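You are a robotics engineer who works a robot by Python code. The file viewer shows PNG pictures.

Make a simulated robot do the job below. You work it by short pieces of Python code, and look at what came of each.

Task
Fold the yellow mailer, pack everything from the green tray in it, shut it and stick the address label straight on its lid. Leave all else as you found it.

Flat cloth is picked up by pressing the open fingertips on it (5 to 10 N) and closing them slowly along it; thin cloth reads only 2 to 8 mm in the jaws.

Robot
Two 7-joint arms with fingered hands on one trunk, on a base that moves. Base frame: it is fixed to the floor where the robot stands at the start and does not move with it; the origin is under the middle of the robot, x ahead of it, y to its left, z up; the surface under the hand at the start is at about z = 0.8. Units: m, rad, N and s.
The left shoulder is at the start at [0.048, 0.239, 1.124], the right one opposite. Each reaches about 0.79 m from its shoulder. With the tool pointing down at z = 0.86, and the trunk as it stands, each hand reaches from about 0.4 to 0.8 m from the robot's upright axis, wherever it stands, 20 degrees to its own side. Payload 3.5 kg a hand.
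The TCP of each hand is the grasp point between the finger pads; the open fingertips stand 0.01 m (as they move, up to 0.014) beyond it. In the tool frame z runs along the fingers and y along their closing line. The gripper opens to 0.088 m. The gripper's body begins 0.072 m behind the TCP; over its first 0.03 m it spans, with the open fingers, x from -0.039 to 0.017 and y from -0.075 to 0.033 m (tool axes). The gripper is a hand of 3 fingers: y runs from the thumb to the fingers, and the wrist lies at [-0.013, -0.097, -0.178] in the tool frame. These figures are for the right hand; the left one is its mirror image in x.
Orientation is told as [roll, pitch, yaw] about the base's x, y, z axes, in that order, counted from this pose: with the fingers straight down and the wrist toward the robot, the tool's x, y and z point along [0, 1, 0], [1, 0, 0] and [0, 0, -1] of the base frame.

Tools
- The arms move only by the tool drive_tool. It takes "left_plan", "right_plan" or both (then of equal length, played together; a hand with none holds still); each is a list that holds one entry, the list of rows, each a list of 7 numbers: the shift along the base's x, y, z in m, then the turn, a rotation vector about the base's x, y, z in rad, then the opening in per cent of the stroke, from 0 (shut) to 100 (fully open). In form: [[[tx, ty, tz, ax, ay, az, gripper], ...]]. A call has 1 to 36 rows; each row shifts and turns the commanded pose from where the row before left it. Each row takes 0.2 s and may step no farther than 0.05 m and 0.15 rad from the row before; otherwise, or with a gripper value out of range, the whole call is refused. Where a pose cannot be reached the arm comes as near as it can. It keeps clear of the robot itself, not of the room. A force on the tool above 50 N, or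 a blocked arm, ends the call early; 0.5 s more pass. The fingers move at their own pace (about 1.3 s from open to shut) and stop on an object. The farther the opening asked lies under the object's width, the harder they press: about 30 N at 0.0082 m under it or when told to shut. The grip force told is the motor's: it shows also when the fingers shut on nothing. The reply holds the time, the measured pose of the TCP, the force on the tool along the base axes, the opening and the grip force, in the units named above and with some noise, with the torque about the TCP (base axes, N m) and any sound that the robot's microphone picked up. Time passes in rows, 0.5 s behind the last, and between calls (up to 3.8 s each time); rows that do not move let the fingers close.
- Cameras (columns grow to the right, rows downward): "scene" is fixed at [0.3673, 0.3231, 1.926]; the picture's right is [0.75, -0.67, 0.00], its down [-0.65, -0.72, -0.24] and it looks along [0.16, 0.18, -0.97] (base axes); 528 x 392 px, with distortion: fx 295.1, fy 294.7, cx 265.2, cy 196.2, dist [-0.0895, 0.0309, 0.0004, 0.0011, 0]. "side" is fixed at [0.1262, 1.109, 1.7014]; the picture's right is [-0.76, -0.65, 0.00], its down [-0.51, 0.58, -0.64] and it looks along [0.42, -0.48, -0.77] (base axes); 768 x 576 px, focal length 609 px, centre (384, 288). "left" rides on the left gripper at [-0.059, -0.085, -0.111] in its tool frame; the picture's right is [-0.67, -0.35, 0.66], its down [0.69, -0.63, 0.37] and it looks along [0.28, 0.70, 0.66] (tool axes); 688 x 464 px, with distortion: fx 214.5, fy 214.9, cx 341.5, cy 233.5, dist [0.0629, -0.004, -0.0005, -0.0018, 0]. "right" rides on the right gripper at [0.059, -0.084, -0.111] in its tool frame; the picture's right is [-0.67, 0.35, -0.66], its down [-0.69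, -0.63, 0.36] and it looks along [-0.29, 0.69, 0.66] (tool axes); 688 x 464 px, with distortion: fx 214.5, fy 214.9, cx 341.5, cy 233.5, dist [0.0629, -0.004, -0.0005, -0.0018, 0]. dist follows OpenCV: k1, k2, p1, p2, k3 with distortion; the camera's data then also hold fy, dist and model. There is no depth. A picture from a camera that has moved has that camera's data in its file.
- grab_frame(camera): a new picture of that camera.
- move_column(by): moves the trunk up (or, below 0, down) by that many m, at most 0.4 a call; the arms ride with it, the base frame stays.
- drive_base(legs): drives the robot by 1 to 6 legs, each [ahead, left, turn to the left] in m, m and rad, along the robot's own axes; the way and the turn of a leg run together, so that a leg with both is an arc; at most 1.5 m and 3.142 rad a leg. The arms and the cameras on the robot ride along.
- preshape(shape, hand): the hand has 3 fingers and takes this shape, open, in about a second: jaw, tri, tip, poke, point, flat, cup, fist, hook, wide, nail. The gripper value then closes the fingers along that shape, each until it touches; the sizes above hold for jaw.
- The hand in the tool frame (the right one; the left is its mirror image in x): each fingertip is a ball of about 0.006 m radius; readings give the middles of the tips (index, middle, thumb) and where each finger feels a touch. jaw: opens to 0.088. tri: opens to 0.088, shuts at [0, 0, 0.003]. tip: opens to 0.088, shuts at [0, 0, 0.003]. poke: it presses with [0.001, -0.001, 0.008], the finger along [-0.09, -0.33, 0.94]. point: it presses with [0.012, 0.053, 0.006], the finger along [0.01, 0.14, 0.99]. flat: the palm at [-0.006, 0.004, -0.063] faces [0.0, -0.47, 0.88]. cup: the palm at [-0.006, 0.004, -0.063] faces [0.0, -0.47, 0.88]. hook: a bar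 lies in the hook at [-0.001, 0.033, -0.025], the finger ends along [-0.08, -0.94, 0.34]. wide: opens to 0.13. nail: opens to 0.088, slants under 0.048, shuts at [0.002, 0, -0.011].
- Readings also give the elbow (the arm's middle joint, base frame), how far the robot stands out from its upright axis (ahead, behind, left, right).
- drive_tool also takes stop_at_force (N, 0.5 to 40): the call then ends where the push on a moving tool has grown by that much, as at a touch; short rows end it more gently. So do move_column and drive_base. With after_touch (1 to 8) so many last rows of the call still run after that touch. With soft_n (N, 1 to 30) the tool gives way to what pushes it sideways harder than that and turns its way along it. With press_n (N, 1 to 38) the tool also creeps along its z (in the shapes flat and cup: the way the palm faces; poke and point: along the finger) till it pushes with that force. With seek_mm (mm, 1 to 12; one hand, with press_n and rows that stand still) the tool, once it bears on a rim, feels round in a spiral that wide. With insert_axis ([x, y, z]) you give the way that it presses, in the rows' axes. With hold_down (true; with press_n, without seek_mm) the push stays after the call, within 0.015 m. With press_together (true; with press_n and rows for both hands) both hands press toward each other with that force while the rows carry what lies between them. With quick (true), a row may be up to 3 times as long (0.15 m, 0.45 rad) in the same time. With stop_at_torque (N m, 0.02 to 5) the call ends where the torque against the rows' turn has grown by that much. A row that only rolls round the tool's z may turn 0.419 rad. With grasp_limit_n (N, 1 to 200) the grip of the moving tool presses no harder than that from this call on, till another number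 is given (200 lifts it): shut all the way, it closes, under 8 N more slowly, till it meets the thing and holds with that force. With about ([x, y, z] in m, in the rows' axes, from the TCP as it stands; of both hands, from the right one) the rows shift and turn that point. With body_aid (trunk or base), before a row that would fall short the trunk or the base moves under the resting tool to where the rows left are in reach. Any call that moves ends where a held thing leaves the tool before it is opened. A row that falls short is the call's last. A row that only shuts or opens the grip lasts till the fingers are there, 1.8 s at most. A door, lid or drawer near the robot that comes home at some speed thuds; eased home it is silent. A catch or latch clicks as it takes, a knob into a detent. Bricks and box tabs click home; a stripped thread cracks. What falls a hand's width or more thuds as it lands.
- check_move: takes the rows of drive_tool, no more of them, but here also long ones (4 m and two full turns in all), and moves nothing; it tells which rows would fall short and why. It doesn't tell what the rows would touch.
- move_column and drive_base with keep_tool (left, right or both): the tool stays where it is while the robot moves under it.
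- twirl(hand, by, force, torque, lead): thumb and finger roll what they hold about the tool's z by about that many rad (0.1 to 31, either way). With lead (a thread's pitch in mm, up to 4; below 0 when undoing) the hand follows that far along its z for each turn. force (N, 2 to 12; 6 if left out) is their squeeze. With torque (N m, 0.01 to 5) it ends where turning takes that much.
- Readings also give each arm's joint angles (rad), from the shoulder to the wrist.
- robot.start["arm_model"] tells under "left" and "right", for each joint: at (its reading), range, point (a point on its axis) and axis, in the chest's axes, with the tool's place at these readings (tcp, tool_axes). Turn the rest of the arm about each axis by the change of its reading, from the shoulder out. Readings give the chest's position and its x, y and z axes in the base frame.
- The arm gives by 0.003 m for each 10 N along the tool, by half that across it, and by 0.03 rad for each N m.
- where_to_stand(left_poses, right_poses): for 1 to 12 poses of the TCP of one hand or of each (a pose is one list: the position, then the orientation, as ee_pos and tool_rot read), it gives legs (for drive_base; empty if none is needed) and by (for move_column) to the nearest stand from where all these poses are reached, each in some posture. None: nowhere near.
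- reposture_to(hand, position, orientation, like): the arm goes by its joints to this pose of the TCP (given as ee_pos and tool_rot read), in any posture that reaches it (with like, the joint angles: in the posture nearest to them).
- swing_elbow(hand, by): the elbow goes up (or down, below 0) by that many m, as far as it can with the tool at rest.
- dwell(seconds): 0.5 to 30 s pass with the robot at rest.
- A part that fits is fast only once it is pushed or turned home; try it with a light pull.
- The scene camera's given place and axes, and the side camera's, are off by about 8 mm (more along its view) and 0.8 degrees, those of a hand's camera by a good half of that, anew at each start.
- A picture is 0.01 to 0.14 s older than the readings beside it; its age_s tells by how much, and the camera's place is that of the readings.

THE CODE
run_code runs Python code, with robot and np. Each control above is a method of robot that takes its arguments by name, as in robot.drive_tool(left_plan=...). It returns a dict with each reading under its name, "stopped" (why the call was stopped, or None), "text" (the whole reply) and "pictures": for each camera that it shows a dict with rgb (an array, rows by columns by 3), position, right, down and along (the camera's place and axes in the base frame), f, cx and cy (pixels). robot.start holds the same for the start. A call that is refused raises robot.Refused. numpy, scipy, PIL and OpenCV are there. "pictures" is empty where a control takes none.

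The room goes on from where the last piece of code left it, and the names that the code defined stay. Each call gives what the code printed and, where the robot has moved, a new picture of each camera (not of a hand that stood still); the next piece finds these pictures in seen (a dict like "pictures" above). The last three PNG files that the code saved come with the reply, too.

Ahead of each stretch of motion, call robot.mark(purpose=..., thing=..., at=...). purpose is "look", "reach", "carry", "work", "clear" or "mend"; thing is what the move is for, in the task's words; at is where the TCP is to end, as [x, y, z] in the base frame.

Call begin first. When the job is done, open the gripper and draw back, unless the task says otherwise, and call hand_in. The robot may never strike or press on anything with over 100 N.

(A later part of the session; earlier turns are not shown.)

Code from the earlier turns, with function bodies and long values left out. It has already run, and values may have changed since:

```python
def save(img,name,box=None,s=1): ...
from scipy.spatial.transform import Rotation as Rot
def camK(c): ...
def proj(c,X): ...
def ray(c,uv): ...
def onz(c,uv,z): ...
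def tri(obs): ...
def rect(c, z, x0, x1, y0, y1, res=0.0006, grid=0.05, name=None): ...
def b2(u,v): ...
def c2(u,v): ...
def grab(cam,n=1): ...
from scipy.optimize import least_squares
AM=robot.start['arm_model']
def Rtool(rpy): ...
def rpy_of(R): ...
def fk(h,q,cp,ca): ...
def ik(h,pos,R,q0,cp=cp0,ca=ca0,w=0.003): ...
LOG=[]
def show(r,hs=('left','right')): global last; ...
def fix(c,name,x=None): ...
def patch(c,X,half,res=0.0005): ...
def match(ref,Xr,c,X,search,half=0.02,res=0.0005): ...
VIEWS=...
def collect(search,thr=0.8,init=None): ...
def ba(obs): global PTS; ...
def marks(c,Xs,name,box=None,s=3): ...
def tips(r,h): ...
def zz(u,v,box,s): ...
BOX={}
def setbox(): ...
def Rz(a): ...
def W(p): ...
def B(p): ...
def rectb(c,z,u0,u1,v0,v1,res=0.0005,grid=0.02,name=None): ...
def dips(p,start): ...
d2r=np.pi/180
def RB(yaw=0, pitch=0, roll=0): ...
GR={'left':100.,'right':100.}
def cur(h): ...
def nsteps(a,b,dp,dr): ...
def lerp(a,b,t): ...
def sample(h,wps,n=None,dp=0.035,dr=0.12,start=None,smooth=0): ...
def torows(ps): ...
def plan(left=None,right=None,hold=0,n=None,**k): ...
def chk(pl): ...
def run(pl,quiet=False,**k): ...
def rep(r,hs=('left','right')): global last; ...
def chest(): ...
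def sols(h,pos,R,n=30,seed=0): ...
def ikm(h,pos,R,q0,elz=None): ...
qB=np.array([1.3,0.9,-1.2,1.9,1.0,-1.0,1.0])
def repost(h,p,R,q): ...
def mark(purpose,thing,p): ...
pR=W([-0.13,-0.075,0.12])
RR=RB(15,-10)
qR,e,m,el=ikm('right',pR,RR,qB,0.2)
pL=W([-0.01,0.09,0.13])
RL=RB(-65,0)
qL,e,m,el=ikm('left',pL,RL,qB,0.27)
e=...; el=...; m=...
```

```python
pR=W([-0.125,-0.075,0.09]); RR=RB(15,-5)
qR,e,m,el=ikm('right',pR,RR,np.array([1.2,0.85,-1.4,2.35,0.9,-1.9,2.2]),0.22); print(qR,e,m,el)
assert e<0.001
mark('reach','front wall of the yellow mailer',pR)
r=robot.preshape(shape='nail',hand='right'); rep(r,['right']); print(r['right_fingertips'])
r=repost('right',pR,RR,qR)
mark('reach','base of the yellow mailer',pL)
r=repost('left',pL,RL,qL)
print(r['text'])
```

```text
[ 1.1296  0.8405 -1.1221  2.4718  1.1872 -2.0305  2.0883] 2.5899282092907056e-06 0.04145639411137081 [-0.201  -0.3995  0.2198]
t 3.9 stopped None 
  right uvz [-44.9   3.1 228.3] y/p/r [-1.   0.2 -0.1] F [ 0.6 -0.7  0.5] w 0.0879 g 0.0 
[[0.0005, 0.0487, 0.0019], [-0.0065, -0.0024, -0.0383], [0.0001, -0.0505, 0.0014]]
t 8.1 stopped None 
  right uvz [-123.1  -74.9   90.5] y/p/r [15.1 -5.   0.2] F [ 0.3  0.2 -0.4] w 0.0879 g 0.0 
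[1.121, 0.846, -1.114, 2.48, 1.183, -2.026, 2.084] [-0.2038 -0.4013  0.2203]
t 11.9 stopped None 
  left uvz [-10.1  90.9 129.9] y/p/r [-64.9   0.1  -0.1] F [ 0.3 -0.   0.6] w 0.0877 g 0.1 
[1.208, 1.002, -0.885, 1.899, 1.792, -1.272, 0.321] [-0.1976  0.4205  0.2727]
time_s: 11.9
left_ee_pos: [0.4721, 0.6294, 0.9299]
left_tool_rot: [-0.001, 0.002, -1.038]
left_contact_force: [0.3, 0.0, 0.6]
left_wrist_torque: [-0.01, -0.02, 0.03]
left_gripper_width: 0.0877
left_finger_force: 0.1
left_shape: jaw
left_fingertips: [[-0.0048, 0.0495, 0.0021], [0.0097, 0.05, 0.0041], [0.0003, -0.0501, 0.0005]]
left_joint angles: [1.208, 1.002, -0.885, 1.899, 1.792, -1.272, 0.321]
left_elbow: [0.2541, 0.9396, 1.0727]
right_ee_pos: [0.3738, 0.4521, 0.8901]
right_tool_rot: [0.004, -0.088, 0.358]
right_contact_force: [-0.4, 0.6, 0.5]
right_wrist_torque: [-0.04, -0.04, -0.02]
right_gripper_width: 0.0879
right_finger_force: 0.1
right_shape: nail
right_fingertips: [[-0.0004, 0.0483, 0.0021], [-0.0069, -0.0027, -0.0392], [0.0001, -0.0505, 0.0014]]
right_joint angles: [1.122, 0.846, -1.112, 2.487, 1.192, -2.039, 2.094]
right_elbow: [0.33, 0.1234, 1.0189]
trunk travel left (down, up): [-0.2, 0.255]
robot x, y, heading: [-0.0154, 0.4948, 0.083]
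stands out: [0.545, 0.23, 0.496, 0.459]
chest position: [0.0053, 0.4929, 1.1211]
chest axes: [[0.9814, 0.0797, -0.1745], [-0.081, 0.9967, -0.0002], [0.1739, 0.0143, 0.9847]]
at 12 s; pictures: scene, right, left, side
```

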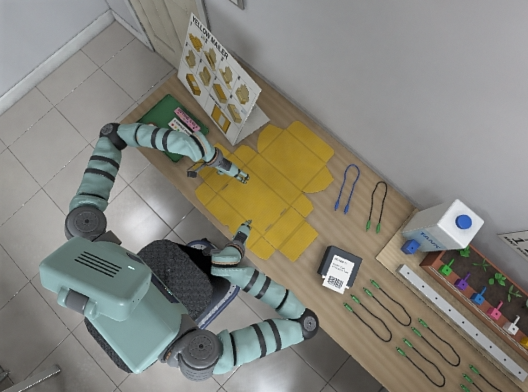

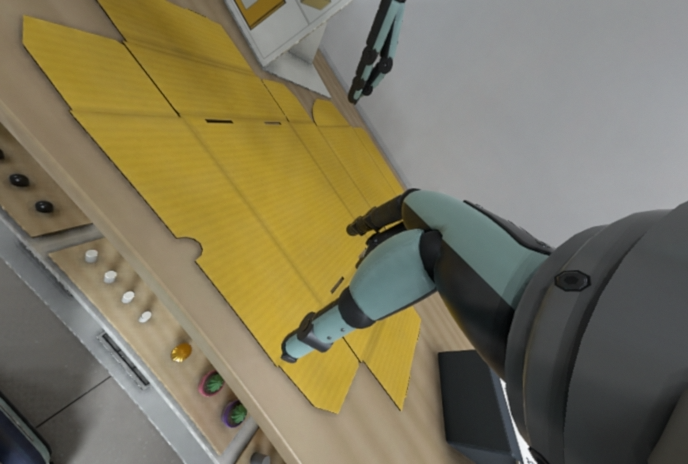

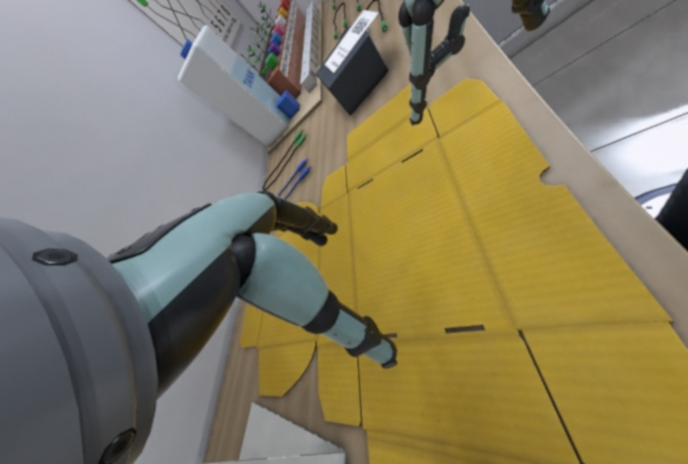

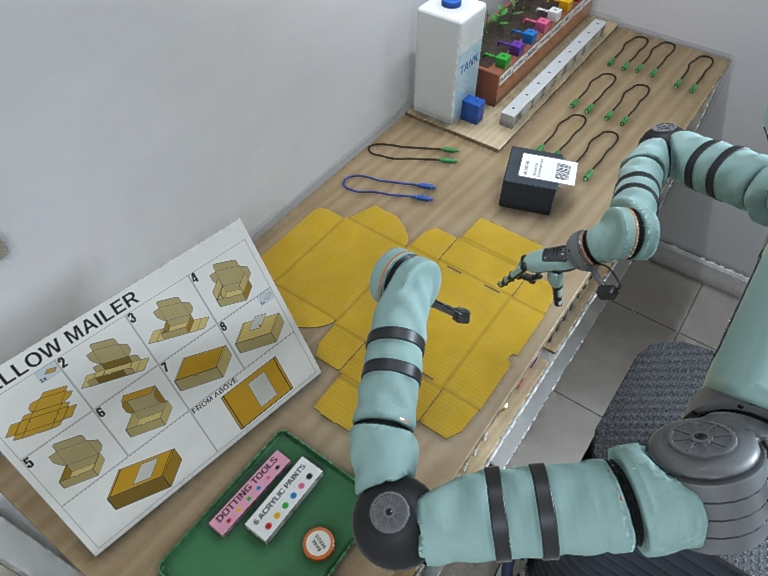

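```python
A2={k:grab(k,4) for k in ['left','right']}
VIEWS+= [('left',A2['left']),('right',A2['right'])]
obs=collect(0.005,0.85); s=ba(obs); setbox()
mark('reach','base and front wall of the yellow mailer',W([0.005,0.05,0.025]))
pl=plan(left=[(W([0.005,0.05,0.06]),RB(-72),35),(W([0.005,0.05,0.025]),RB(-72),30)],right=[(W([-0.14,-0.07,0.05]),RB(12,-6),48),(W([-0.142,-0.07,0.028]),RB(12,-6),46)],hold=2,dp=0.022)
chk(pl)
r=run(pl); print(r['right_fingertips'],r['left_fingertips'])
A3={k:grab(k,4) for k in ['left','right','side']}
marks(fix(A3['right'],'right'),tips(last,'right'),'a.png',(240,180,440,390),5)
marks(fix(A3['left'],'left'),tips(last,'right'),'b.png',(380,0,640,200),5)
marks(fix(A3['side'],'side'),tips(last,'right'),'c.png',(480,230,640,360),7)
```

```text
scene 24; side 0; left 16; right 3; left 10; right 14; left 11; right 13; 
z 0.8030045040503947
scene [-0.0011  0.0024 -0.0015  0.0133  0.0035  0.008 ]
side [-0.0004  0.0015  0.0035 -0.0023  0.0047  0.0004]
left [-0.0002 -0.0011 -0.0003  0.0007 -0.0055 -0.0015]
right [ 0.0034  0.0013 -0.001   0.0025  0.0003  0.0058]
{0: np.float64(0.12), 1: np.float64(0.12), 2: np.float64(0.18), 3: np.float64(0.19), 4: np.float64(0.13), 5: np.float64(0.15), 6: np.float64(0.19), 7: np.float64(0.14)}
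{'c': array([0.4912, 0.5387, 0.8   ]), 'th': np.float64(0.09460643600677165)}
8 rows: every row is in reach
left fingertips at the last pose, as now bent (base frame): [[0.507, 0.541, 0.823], [0.52, 0.546, 0.822], [0.472, 0.634, 0.824]]
right fingertips at the last pose, as now bent (base frame): [[0.403, 0.471, 0.831], [0.351, 0.448, 0.867], [0.309, 0.442, 0.822]]
t 14.0 stopped None ["left joints allow a turn about the tool's z of: [4.014, -1.92]", "right joints allow a turn about the tool's z of: [0.349, -1.396]"]
  left uvz [ 6.6 49.3 24.8] y/p/r [-72.2  -0.1  -0.1] F [-0.9  0.1 -0.1] w 0.0266 g 0.0 
  right uvz [-143.4  -69.1   28.2] y/p/r [11.9 -5.7 -0.2] F [-0.6 -0.1 -0.5] w 0.0421 g 0.2 
[[0.0016, 0.0254, -0.0107], [-0.0069, -0.0027, -0.0392], [0.001, -0.0273, -0.0114]] [[-0.0042, 0.0185, 0.0034], [0.0087, 0.0192, 0.0031], [0.0001, -0.0183, 0.0025]]
at 14 s; pictures: scene, right, left, side, a.png, b.png, c.png
```

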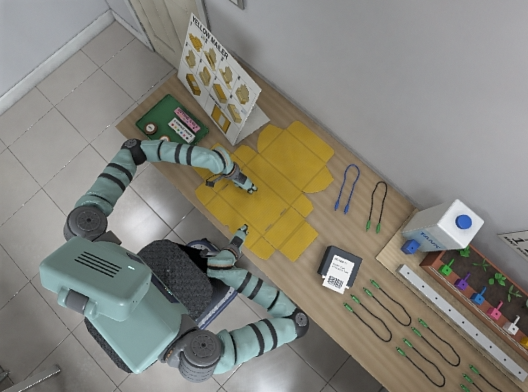

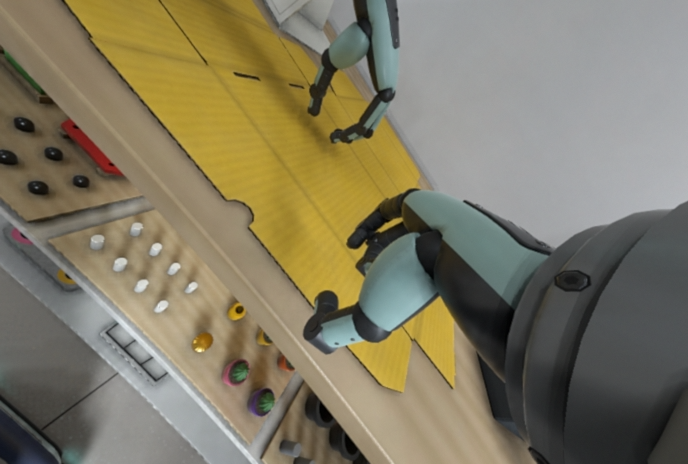

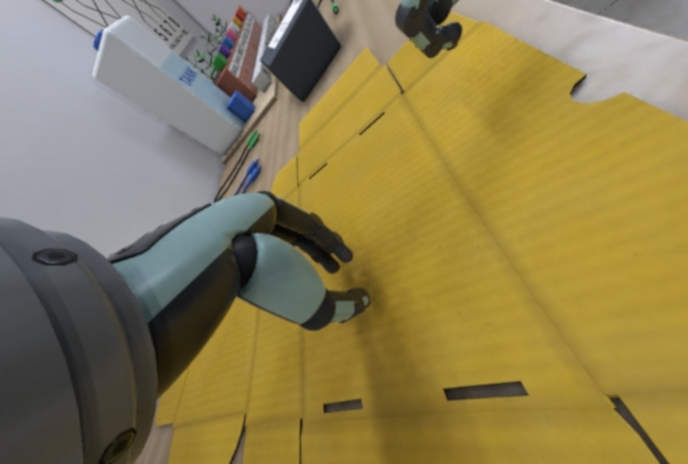

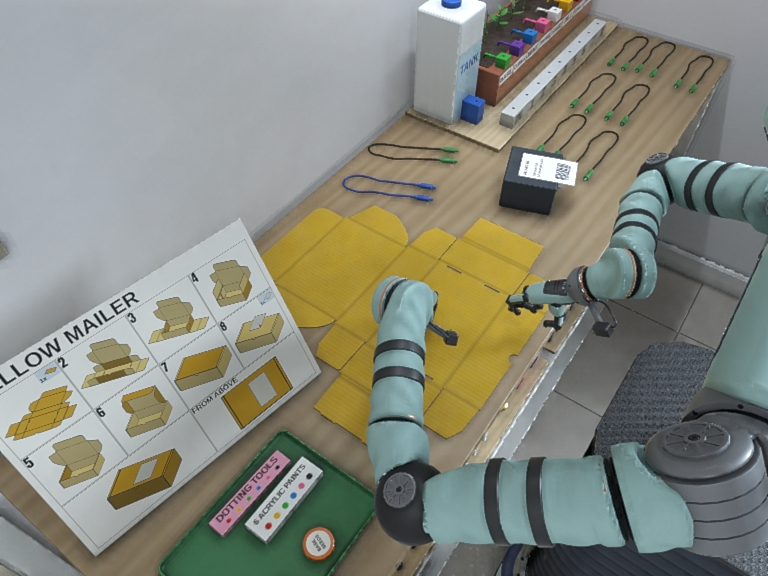

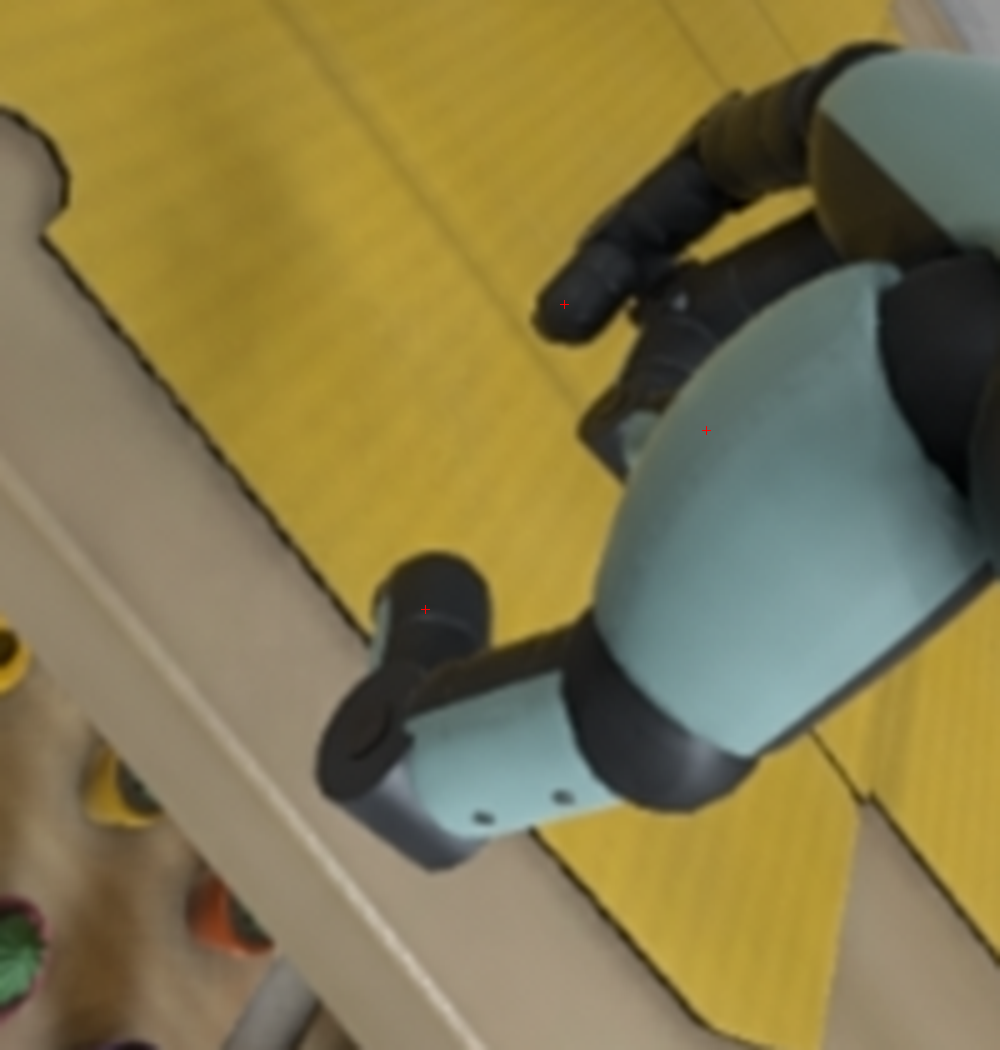

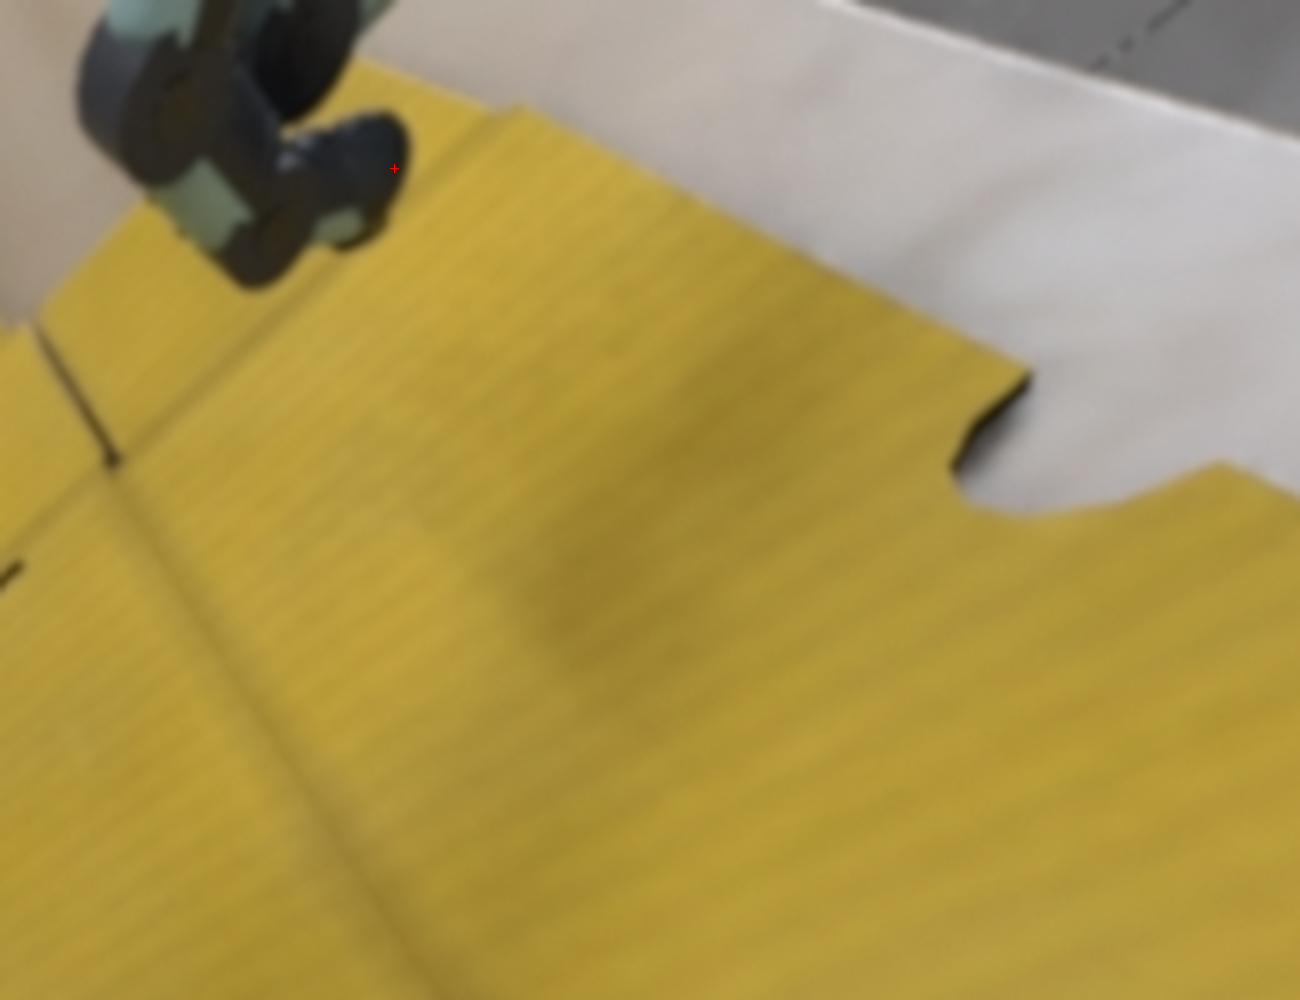

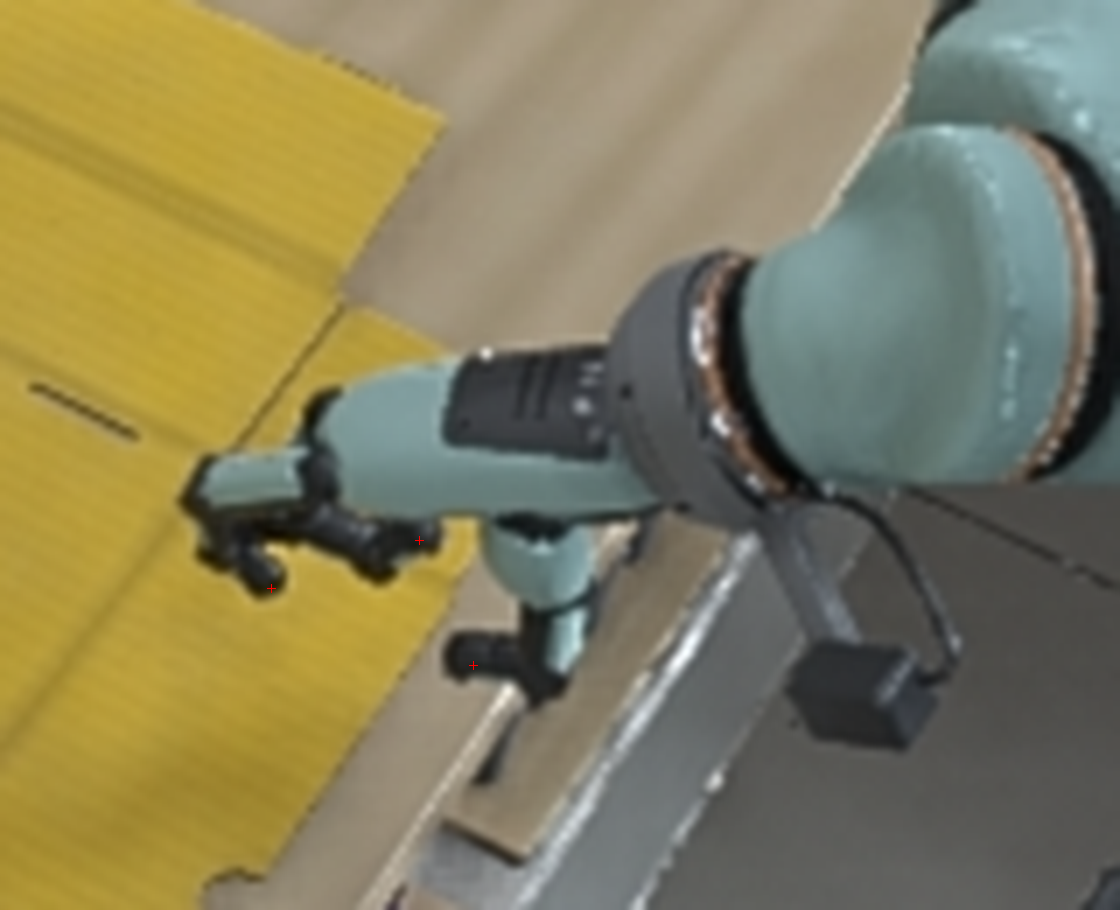

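```python
def tipsb(h,r=None): return (B(tips(r or last,h))*1000).round(1)
mark('work','hold the base of the yellow mailer down',W([0.006,0.05,0.011]))
r=run(plan(left=[(W([0.006,0.05,0.015]),RB(-72))],n=1,hold=4),press_n=10,hold_down=True); print(tipsb('left'))
mark('reach','front wall of the yellow mailer',W([-0.139,-0.069,0.0]))
r=run(plan(right=[(W([-0.140,-0.069,0.012]),RB(12,-6))],n=1))
r=run(plan(right=[(W([-0.140,-0.069,-0.010]),RB(12,-6))],dp=0.003),stop_at_force=2.5); print(tipsb('right'),r['right_fingertips']); print(r['text'])
```

```text
t 15.4 stopped None ["left joints allow a turn about the tool's z of: [4.014, -2.094]"]
  left uvz [ 4.3 50.5 12.1] y/p/r [-71.9   0.1   0.2] F [-0.   0.6 10.5] w 0.0279 g 0.1 [('left_touch', [[-0.0077, 0.0201, 0.0108], None, [-0.0027, -0.0232, 0.01]])]
[[ 6.2 31.2  8.9]
 [18.5 34.9  9. ]
 [-1.7 69.7 10.2]]
t 16.1 stopped None ["right joints allow a turn about the tool's z of: [0.524, -1.396]"]
  right uvz [-140.5  -69.9   12.3] y/p/r [12.  -6.1  0. ] F [-0.1 -0.4 -0.5] w 0.0421 g 0.1 
t 17.9 stopped stopped in row 7 (right hand): the force on the tool changed by as much as was asked; the commanded pose now lies on the row's line, as far along as the tool got ["right joints allow a turn about the tool's z of: [1.047, -1.571]", "stopped in row 7 (right hand): the force on the tool changed by as much as was asked; the commanded pose now lies on the row's line, as far along as the tool got"]
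  right uvz [-140.3  -69.7   -2.9] y/p/r [12.  -6.1  0. ] F [ 0.4 -0.9  2.1] w 0.0411 g 0.0 [('right_touch', [None, None, [-0.0011, -0.0262, -0.0048]])]
[[-117.1  -63.1   10.5]
 [-145.6  -77.9   35.8]
 [-168.3  -74.6    5.5]] [[0.0016, 0.0254, -0.0107], [-0.0069, -0.0027, -0.0392], [0.001, -0.0273, -0.0114]]
time_s: 17.9
left_ee_pos: [0.4908, 0.5893, 0.8123]
left_tool_rot: [0.003, 0.001, -1.161]
left_contact_force: [-1.1, 1.5, 10.4]
left_still pressing with: 10
left_wrist_torque: [0.14, 0.13, -0.06]
left_gripper_width: 0.0266
left_finger_force: 0.0
left_shape: jaw
left_fingertips: [[-0.0042, 0.0189, 0.0032], [0.0087, 0.0192, 0.0031], [0.0001, -0.0201, 0.0031]]
left_touch: [[-0.0092, 0.0202, 0.0101], -, [-0.0027, -0.0226, 0.0106]]
left_joint angles: [1.075, 0.744, -0.965, 1.628, 1.63, -1.14, 0.007]
left_elbow: [0.2696, 0.8904, 0.9977]
right_ee_pos: [0.3581, 0.4561, 0.7971]
right_tool_rot: [0.0, -0.107, 0.304]
right_contact_force: [0.5, -0.9, 2.1]
right_wrist_torque: [-0.02, 0.03, 0.05]
right_gripper_width: 0.0411
right_finger_force: 0.0
right_shape: nail
right_fingertips: [[0.0016, 0.0254, -0.0107], [-0.0069, -0.0027, -0.0392], [0.001, -0.0273, -0.0114]]
right_touch: [-, -, [-0.0011, -0.0262, -0.0048]]
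right_joint angles: [0.946, 0.763, -1.33, 2.363, 0.771, -1.929, 2.105]
right_elbow: [0.2998, 0.128, 0.9653]
right joints allow a turn about the tool's z of: [1.047, -1.571]
trunk travel left (down, up): [-0.201, 0.254]
robot x, y, heading: [-0.0154, 0.4948, 0.083]
stands out: [0.551, 0.23, 0.448, 0.45]
chest position: [0.0031, 0.4929, 1.1227]
chest axes: [[0.9819, 0.0798, -0.1719], [-0.081, 0.9967, -0.0002], [0.1713, 0.0141, 0.9851]]
stopped in row 7 (right hand): the force on the tool changed by as much as was asked; the commanded pose now lies on the row's line, as far along as the tool got
at 18 s; pictures: scene, right, left, side
```

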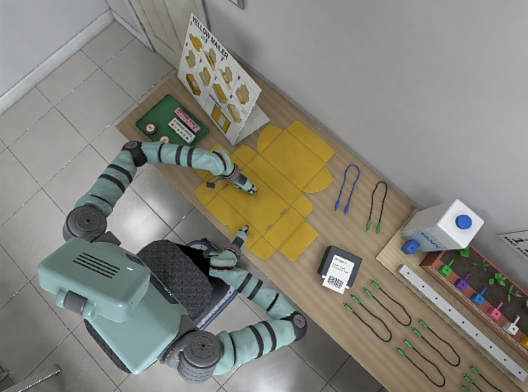

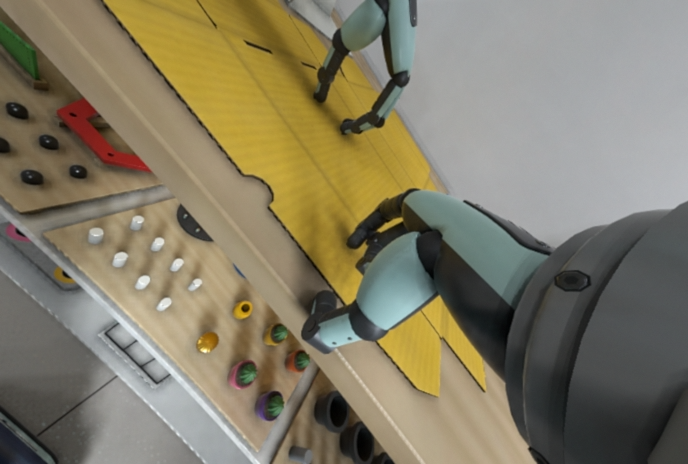

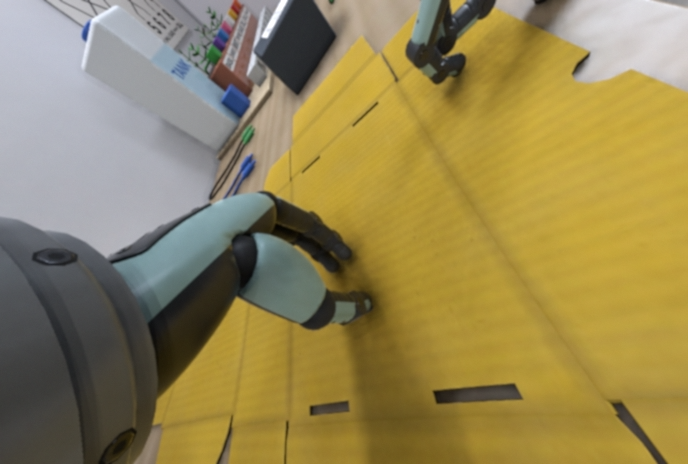

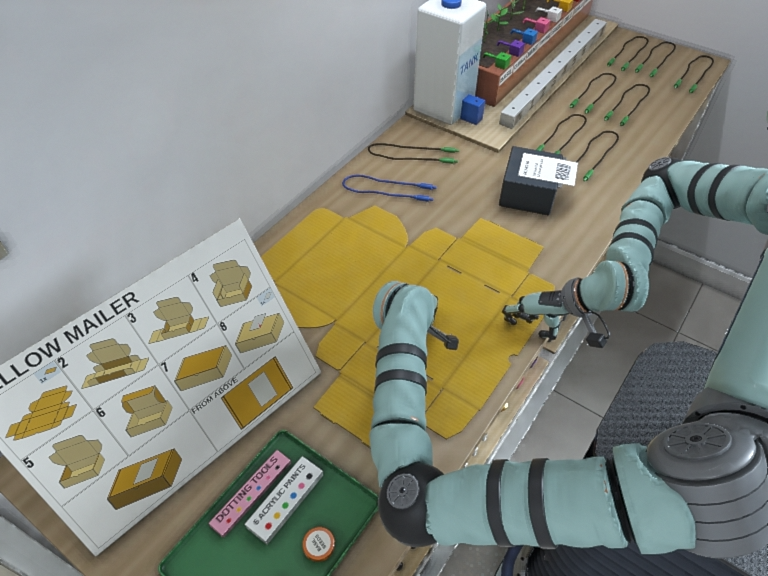

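```python
r3=[l for l in LOG if l.get('time_s')==14.0][-1]
def totool(X,r,h): return (np.array(X)-np.array(r[h+'_ee_pos']))@Rtool(r[h+'_tool_rot'])
for nm,a,b in [('thumbIP',(372,735),(541,682)),('thumbtip',(432,600),(468,655)),('thumbMCP',(650,720),(555,595)),('index tip',(566,308),(264,575))]:
    X,e=tri([(fix(A3['right'],'right'),zz(*a,(240,180),5)),(fix(A3['side'],'side'),zz(*b,(480,230),7))]); print(nm,totool(X,r3,'right')*1000,e)
A4={k:grab(k,4) for k in ['left','right','side']}
marks(fix(A4['right'],'right'),tips(last,'right'),'a.png',(280,260,380,370),9)
marks(fix(A4['left'],'left'),tips(last,'right'),'b.png',(380,0,580,110),6)
marks(fix(A4['right'],'right'),tips(last,'left'),'c.png',(290,0,430,150),7)
```

```text
thumbIP [  2.451  -43.6971 -16.2131] [0.0003646800347118968, 0.0003646800347119218]
thumbtip [ -0.0525 -25.5385 -11.7162] [0.00078768370949718, 0.0007876837094971732]
thumbMCP [ -7.2892 -37.6463 -40.552 ] [0.0014488331935094579, 0.0014488331935095231]
index tip [-1.236  27.8426 -9.1127] [0.0012799308441760375, 0.0012799308441760369]
at 18 s; pictures: a.png, b.png, c.png
```

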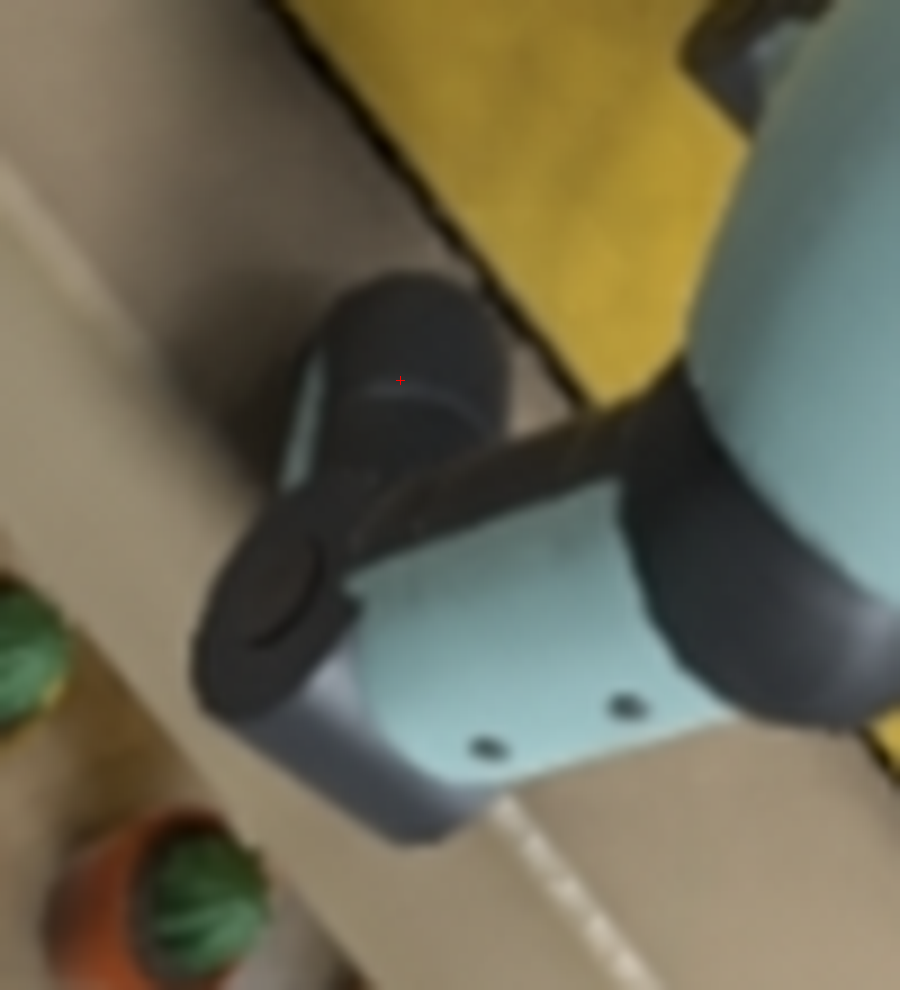

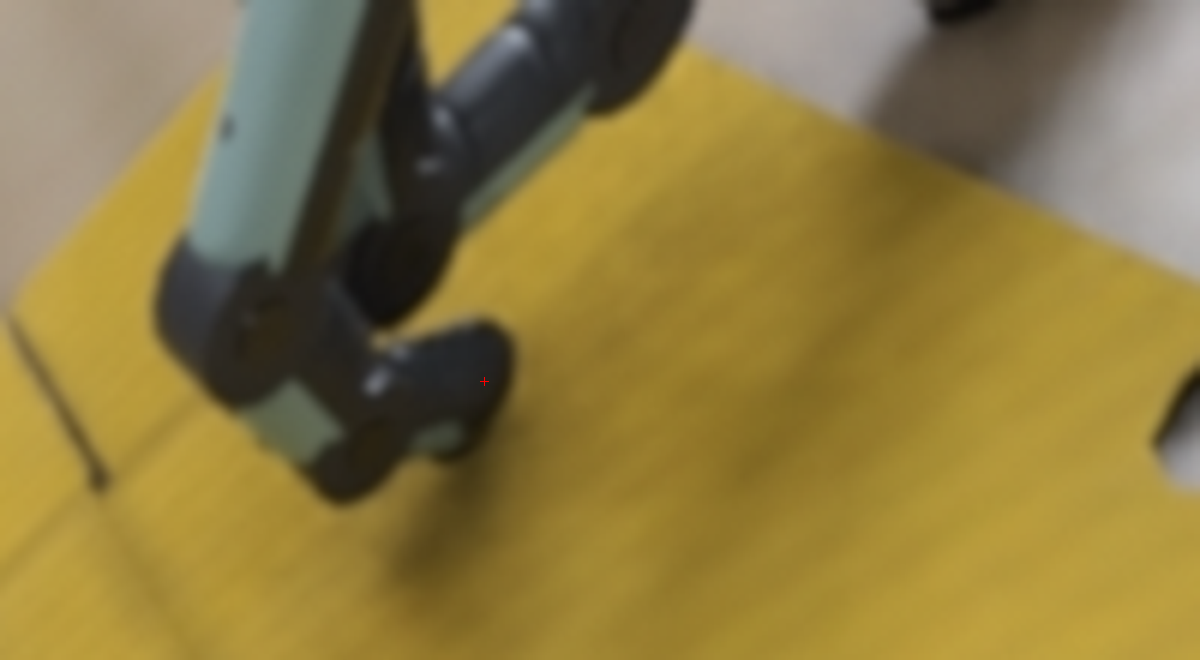

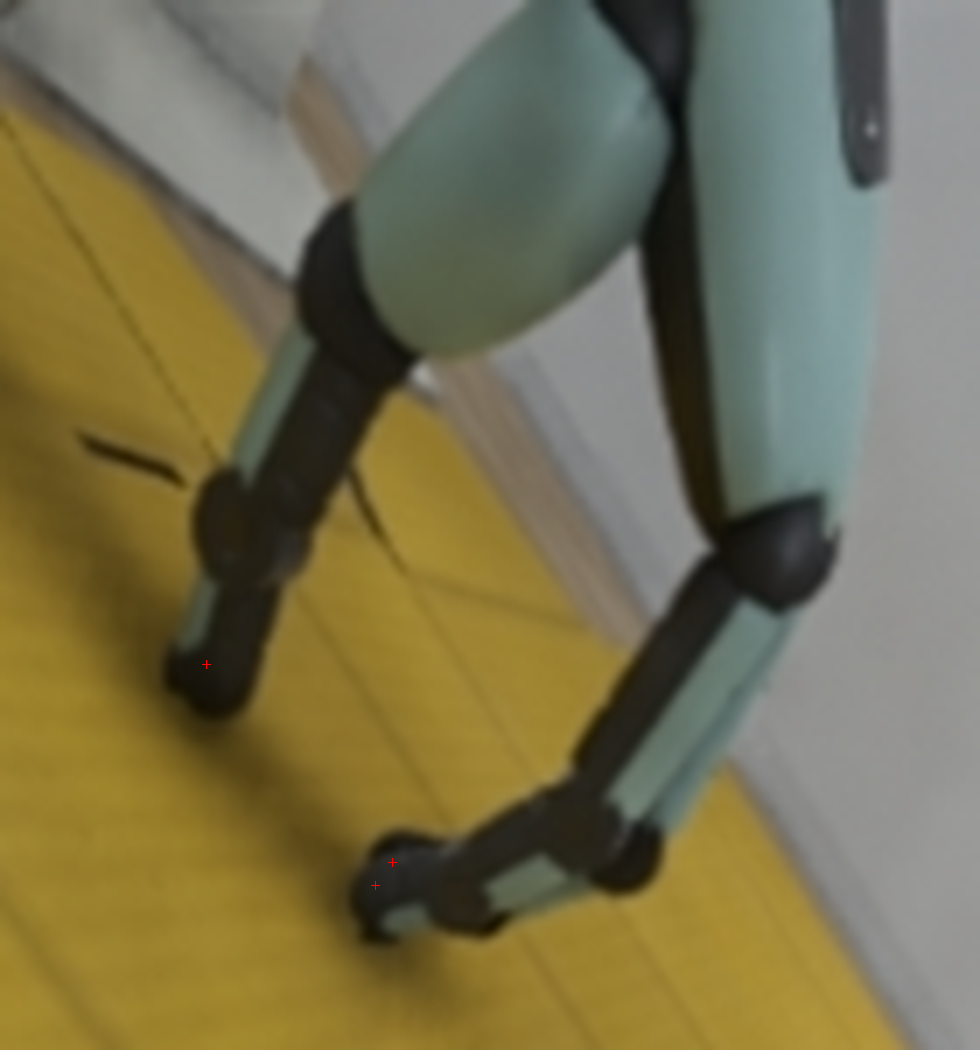

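```python
def rel(h,d,n,rv=(0,0,0),g=None,hold=0):
    d=np.array(d,float)@Rz(BOX['th']).T; rv=np.array(rv,float)*d2r@Rz(BOX['th']).T; g0=GR[h]; g=g0 if g is None else g
    return {h:[[*map(float,d/n),*map(float,rv/n),float(g0+(g-g0)*(i+1)/n)] for i in range(n)]+[[0.]*6+[float(g)]]*hold}
mark('work','front wall of the yellow mailer',W([-0.122,-0.07,-0.003]))
r=run(rel('right',(0.018,0,0),6),stop_at_force=6); print(tipsb('right'),r['right_fingertips'])
A4={k:grab(k,3) for k in ['left','right']}
marks(fix(A4['right'],'right'),tips(last,'right'),'a.png',(240,200,400,370),6)
marks(fix(A4['left'],'left'),tips(last,'right'),'b.png',(380,0,680,150),4)
```

```text
t 19.7 stopped stopped in row 6 (right hand): the force on the tool changed by as much as was asked; the commanded pose now lies on the row's line, as far along as the tool got ["right joints allow a turn about the tool's z of: [0.698, -1.396]", "stopped in row 6 (right hand): the force on the tool changed by as much as was asked; the commanded pose now lies on the row's line, as far along as the tool got"]
  right uvz [-128.1  -69.5   -2.6] y/p/r [12.  -6.1  0. ] F [-0.2  0.2 -0.1] w 0.0412 g 0.0 
[[-104.8  -62.9   10.8]
 [-133.4  -77.6   36.1]
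 [-155.3  -75.4    5.9]] [[0.0016, 0.0254, -0.0107], [-0.0069, -0.0027, -0.0392], [-0.0002, -0.0268, -0.0114]]
at 20 s; pictures: scene, right, side, a.png, b.png
```

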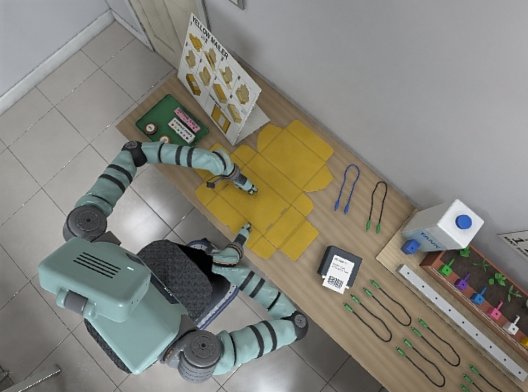

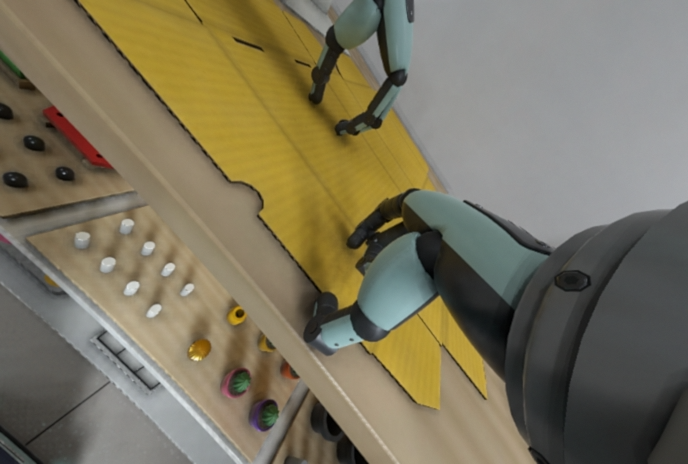

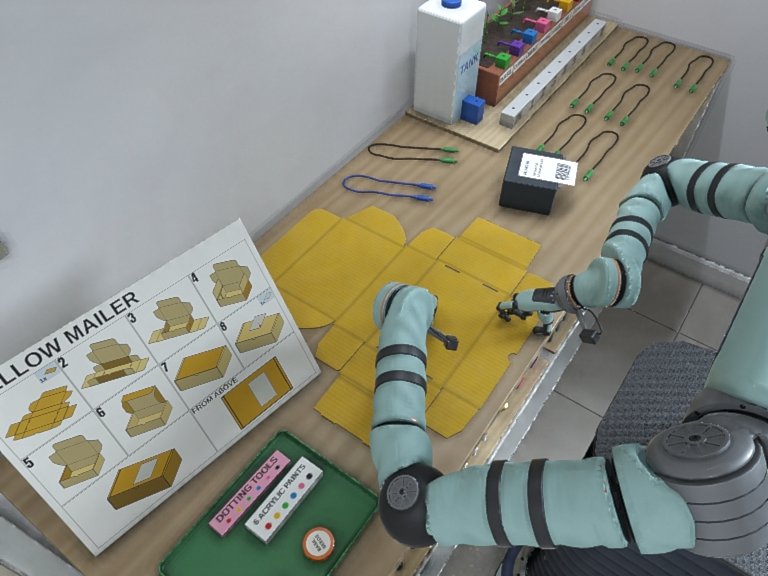

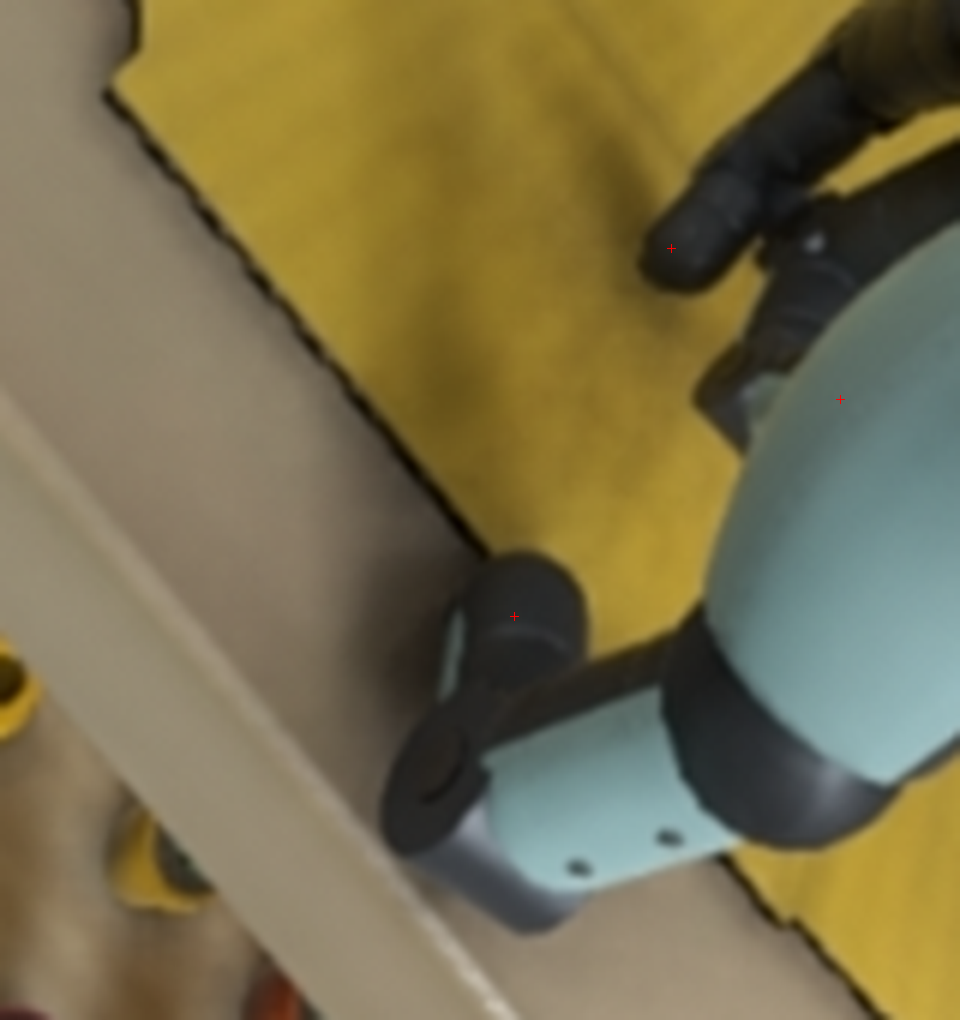

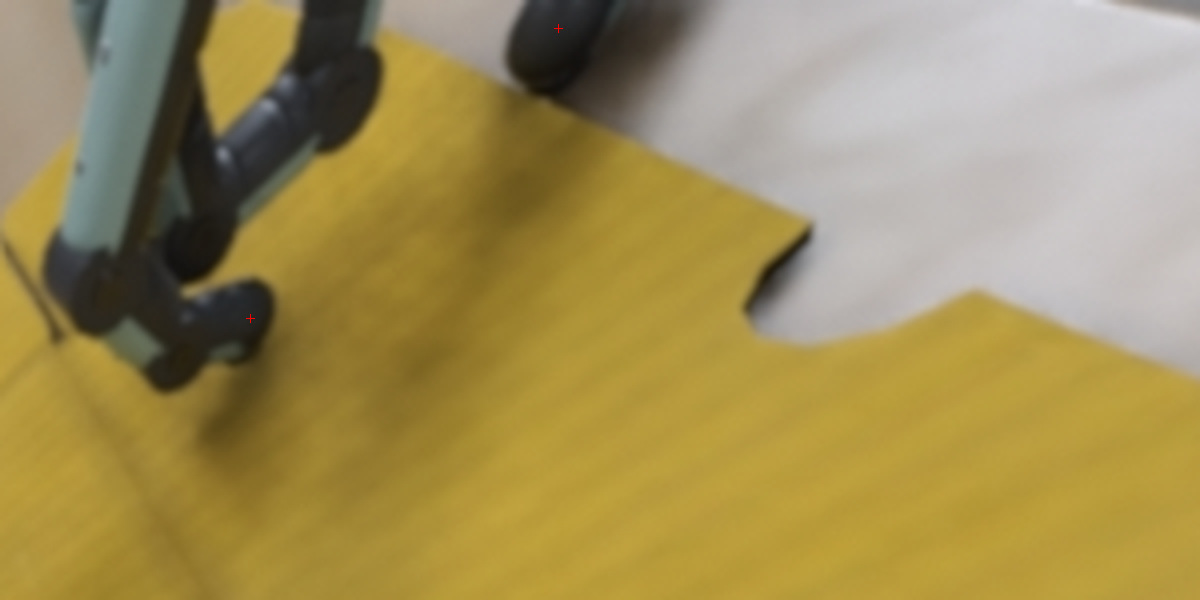

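```python
U=Rz(BOX['th'])[:,0];V=Rz(BOX['th'])[:,1];Z=np.array([0,0,1.])
rows=rel('right',(0,0,0),4)['right']+rel('right',(0,0,0.010),5)['right']
try:
    r=run({'right':rows},press_n=3.5,insert_axis=[float(x) for x in U]); print(tipsb('right'),r['right_fingertips'])
except robot.Refused as e: print('refused',e)
A4={k:grab(k,3) for k in ['left','right']}
marks(fix(A4['right'],'right'),tips(last,'right'),'a.png',(240,200,400,370),6)
marks(fix(A4['left'],'left'),tips(last,'right'),'b.png',(380,0,680,150),4)
```

```text
t 22.0 stopped None ["right joints allow a turn about the tool's z of: [1.047, -1.222]"]
  right uvz [-124.5  -69.1    7. ] y/p/r [12.  -6.2  0. ] F [-0.1 -0.4 -0.3] w 0.0424 g 0.0 
[[-101.3  -62.5   20.4]
 [-129.9  -77.3   45.7]
 [-152.3  -73.6   15.7]] [[0.0016, 0.0254, -0.0107], [-0.0069, -0.0027, -0.0392], [0.0014, -0.027, -0.0117]]
at 22 s; pictures: scene, right, side, a.png, b.png
```

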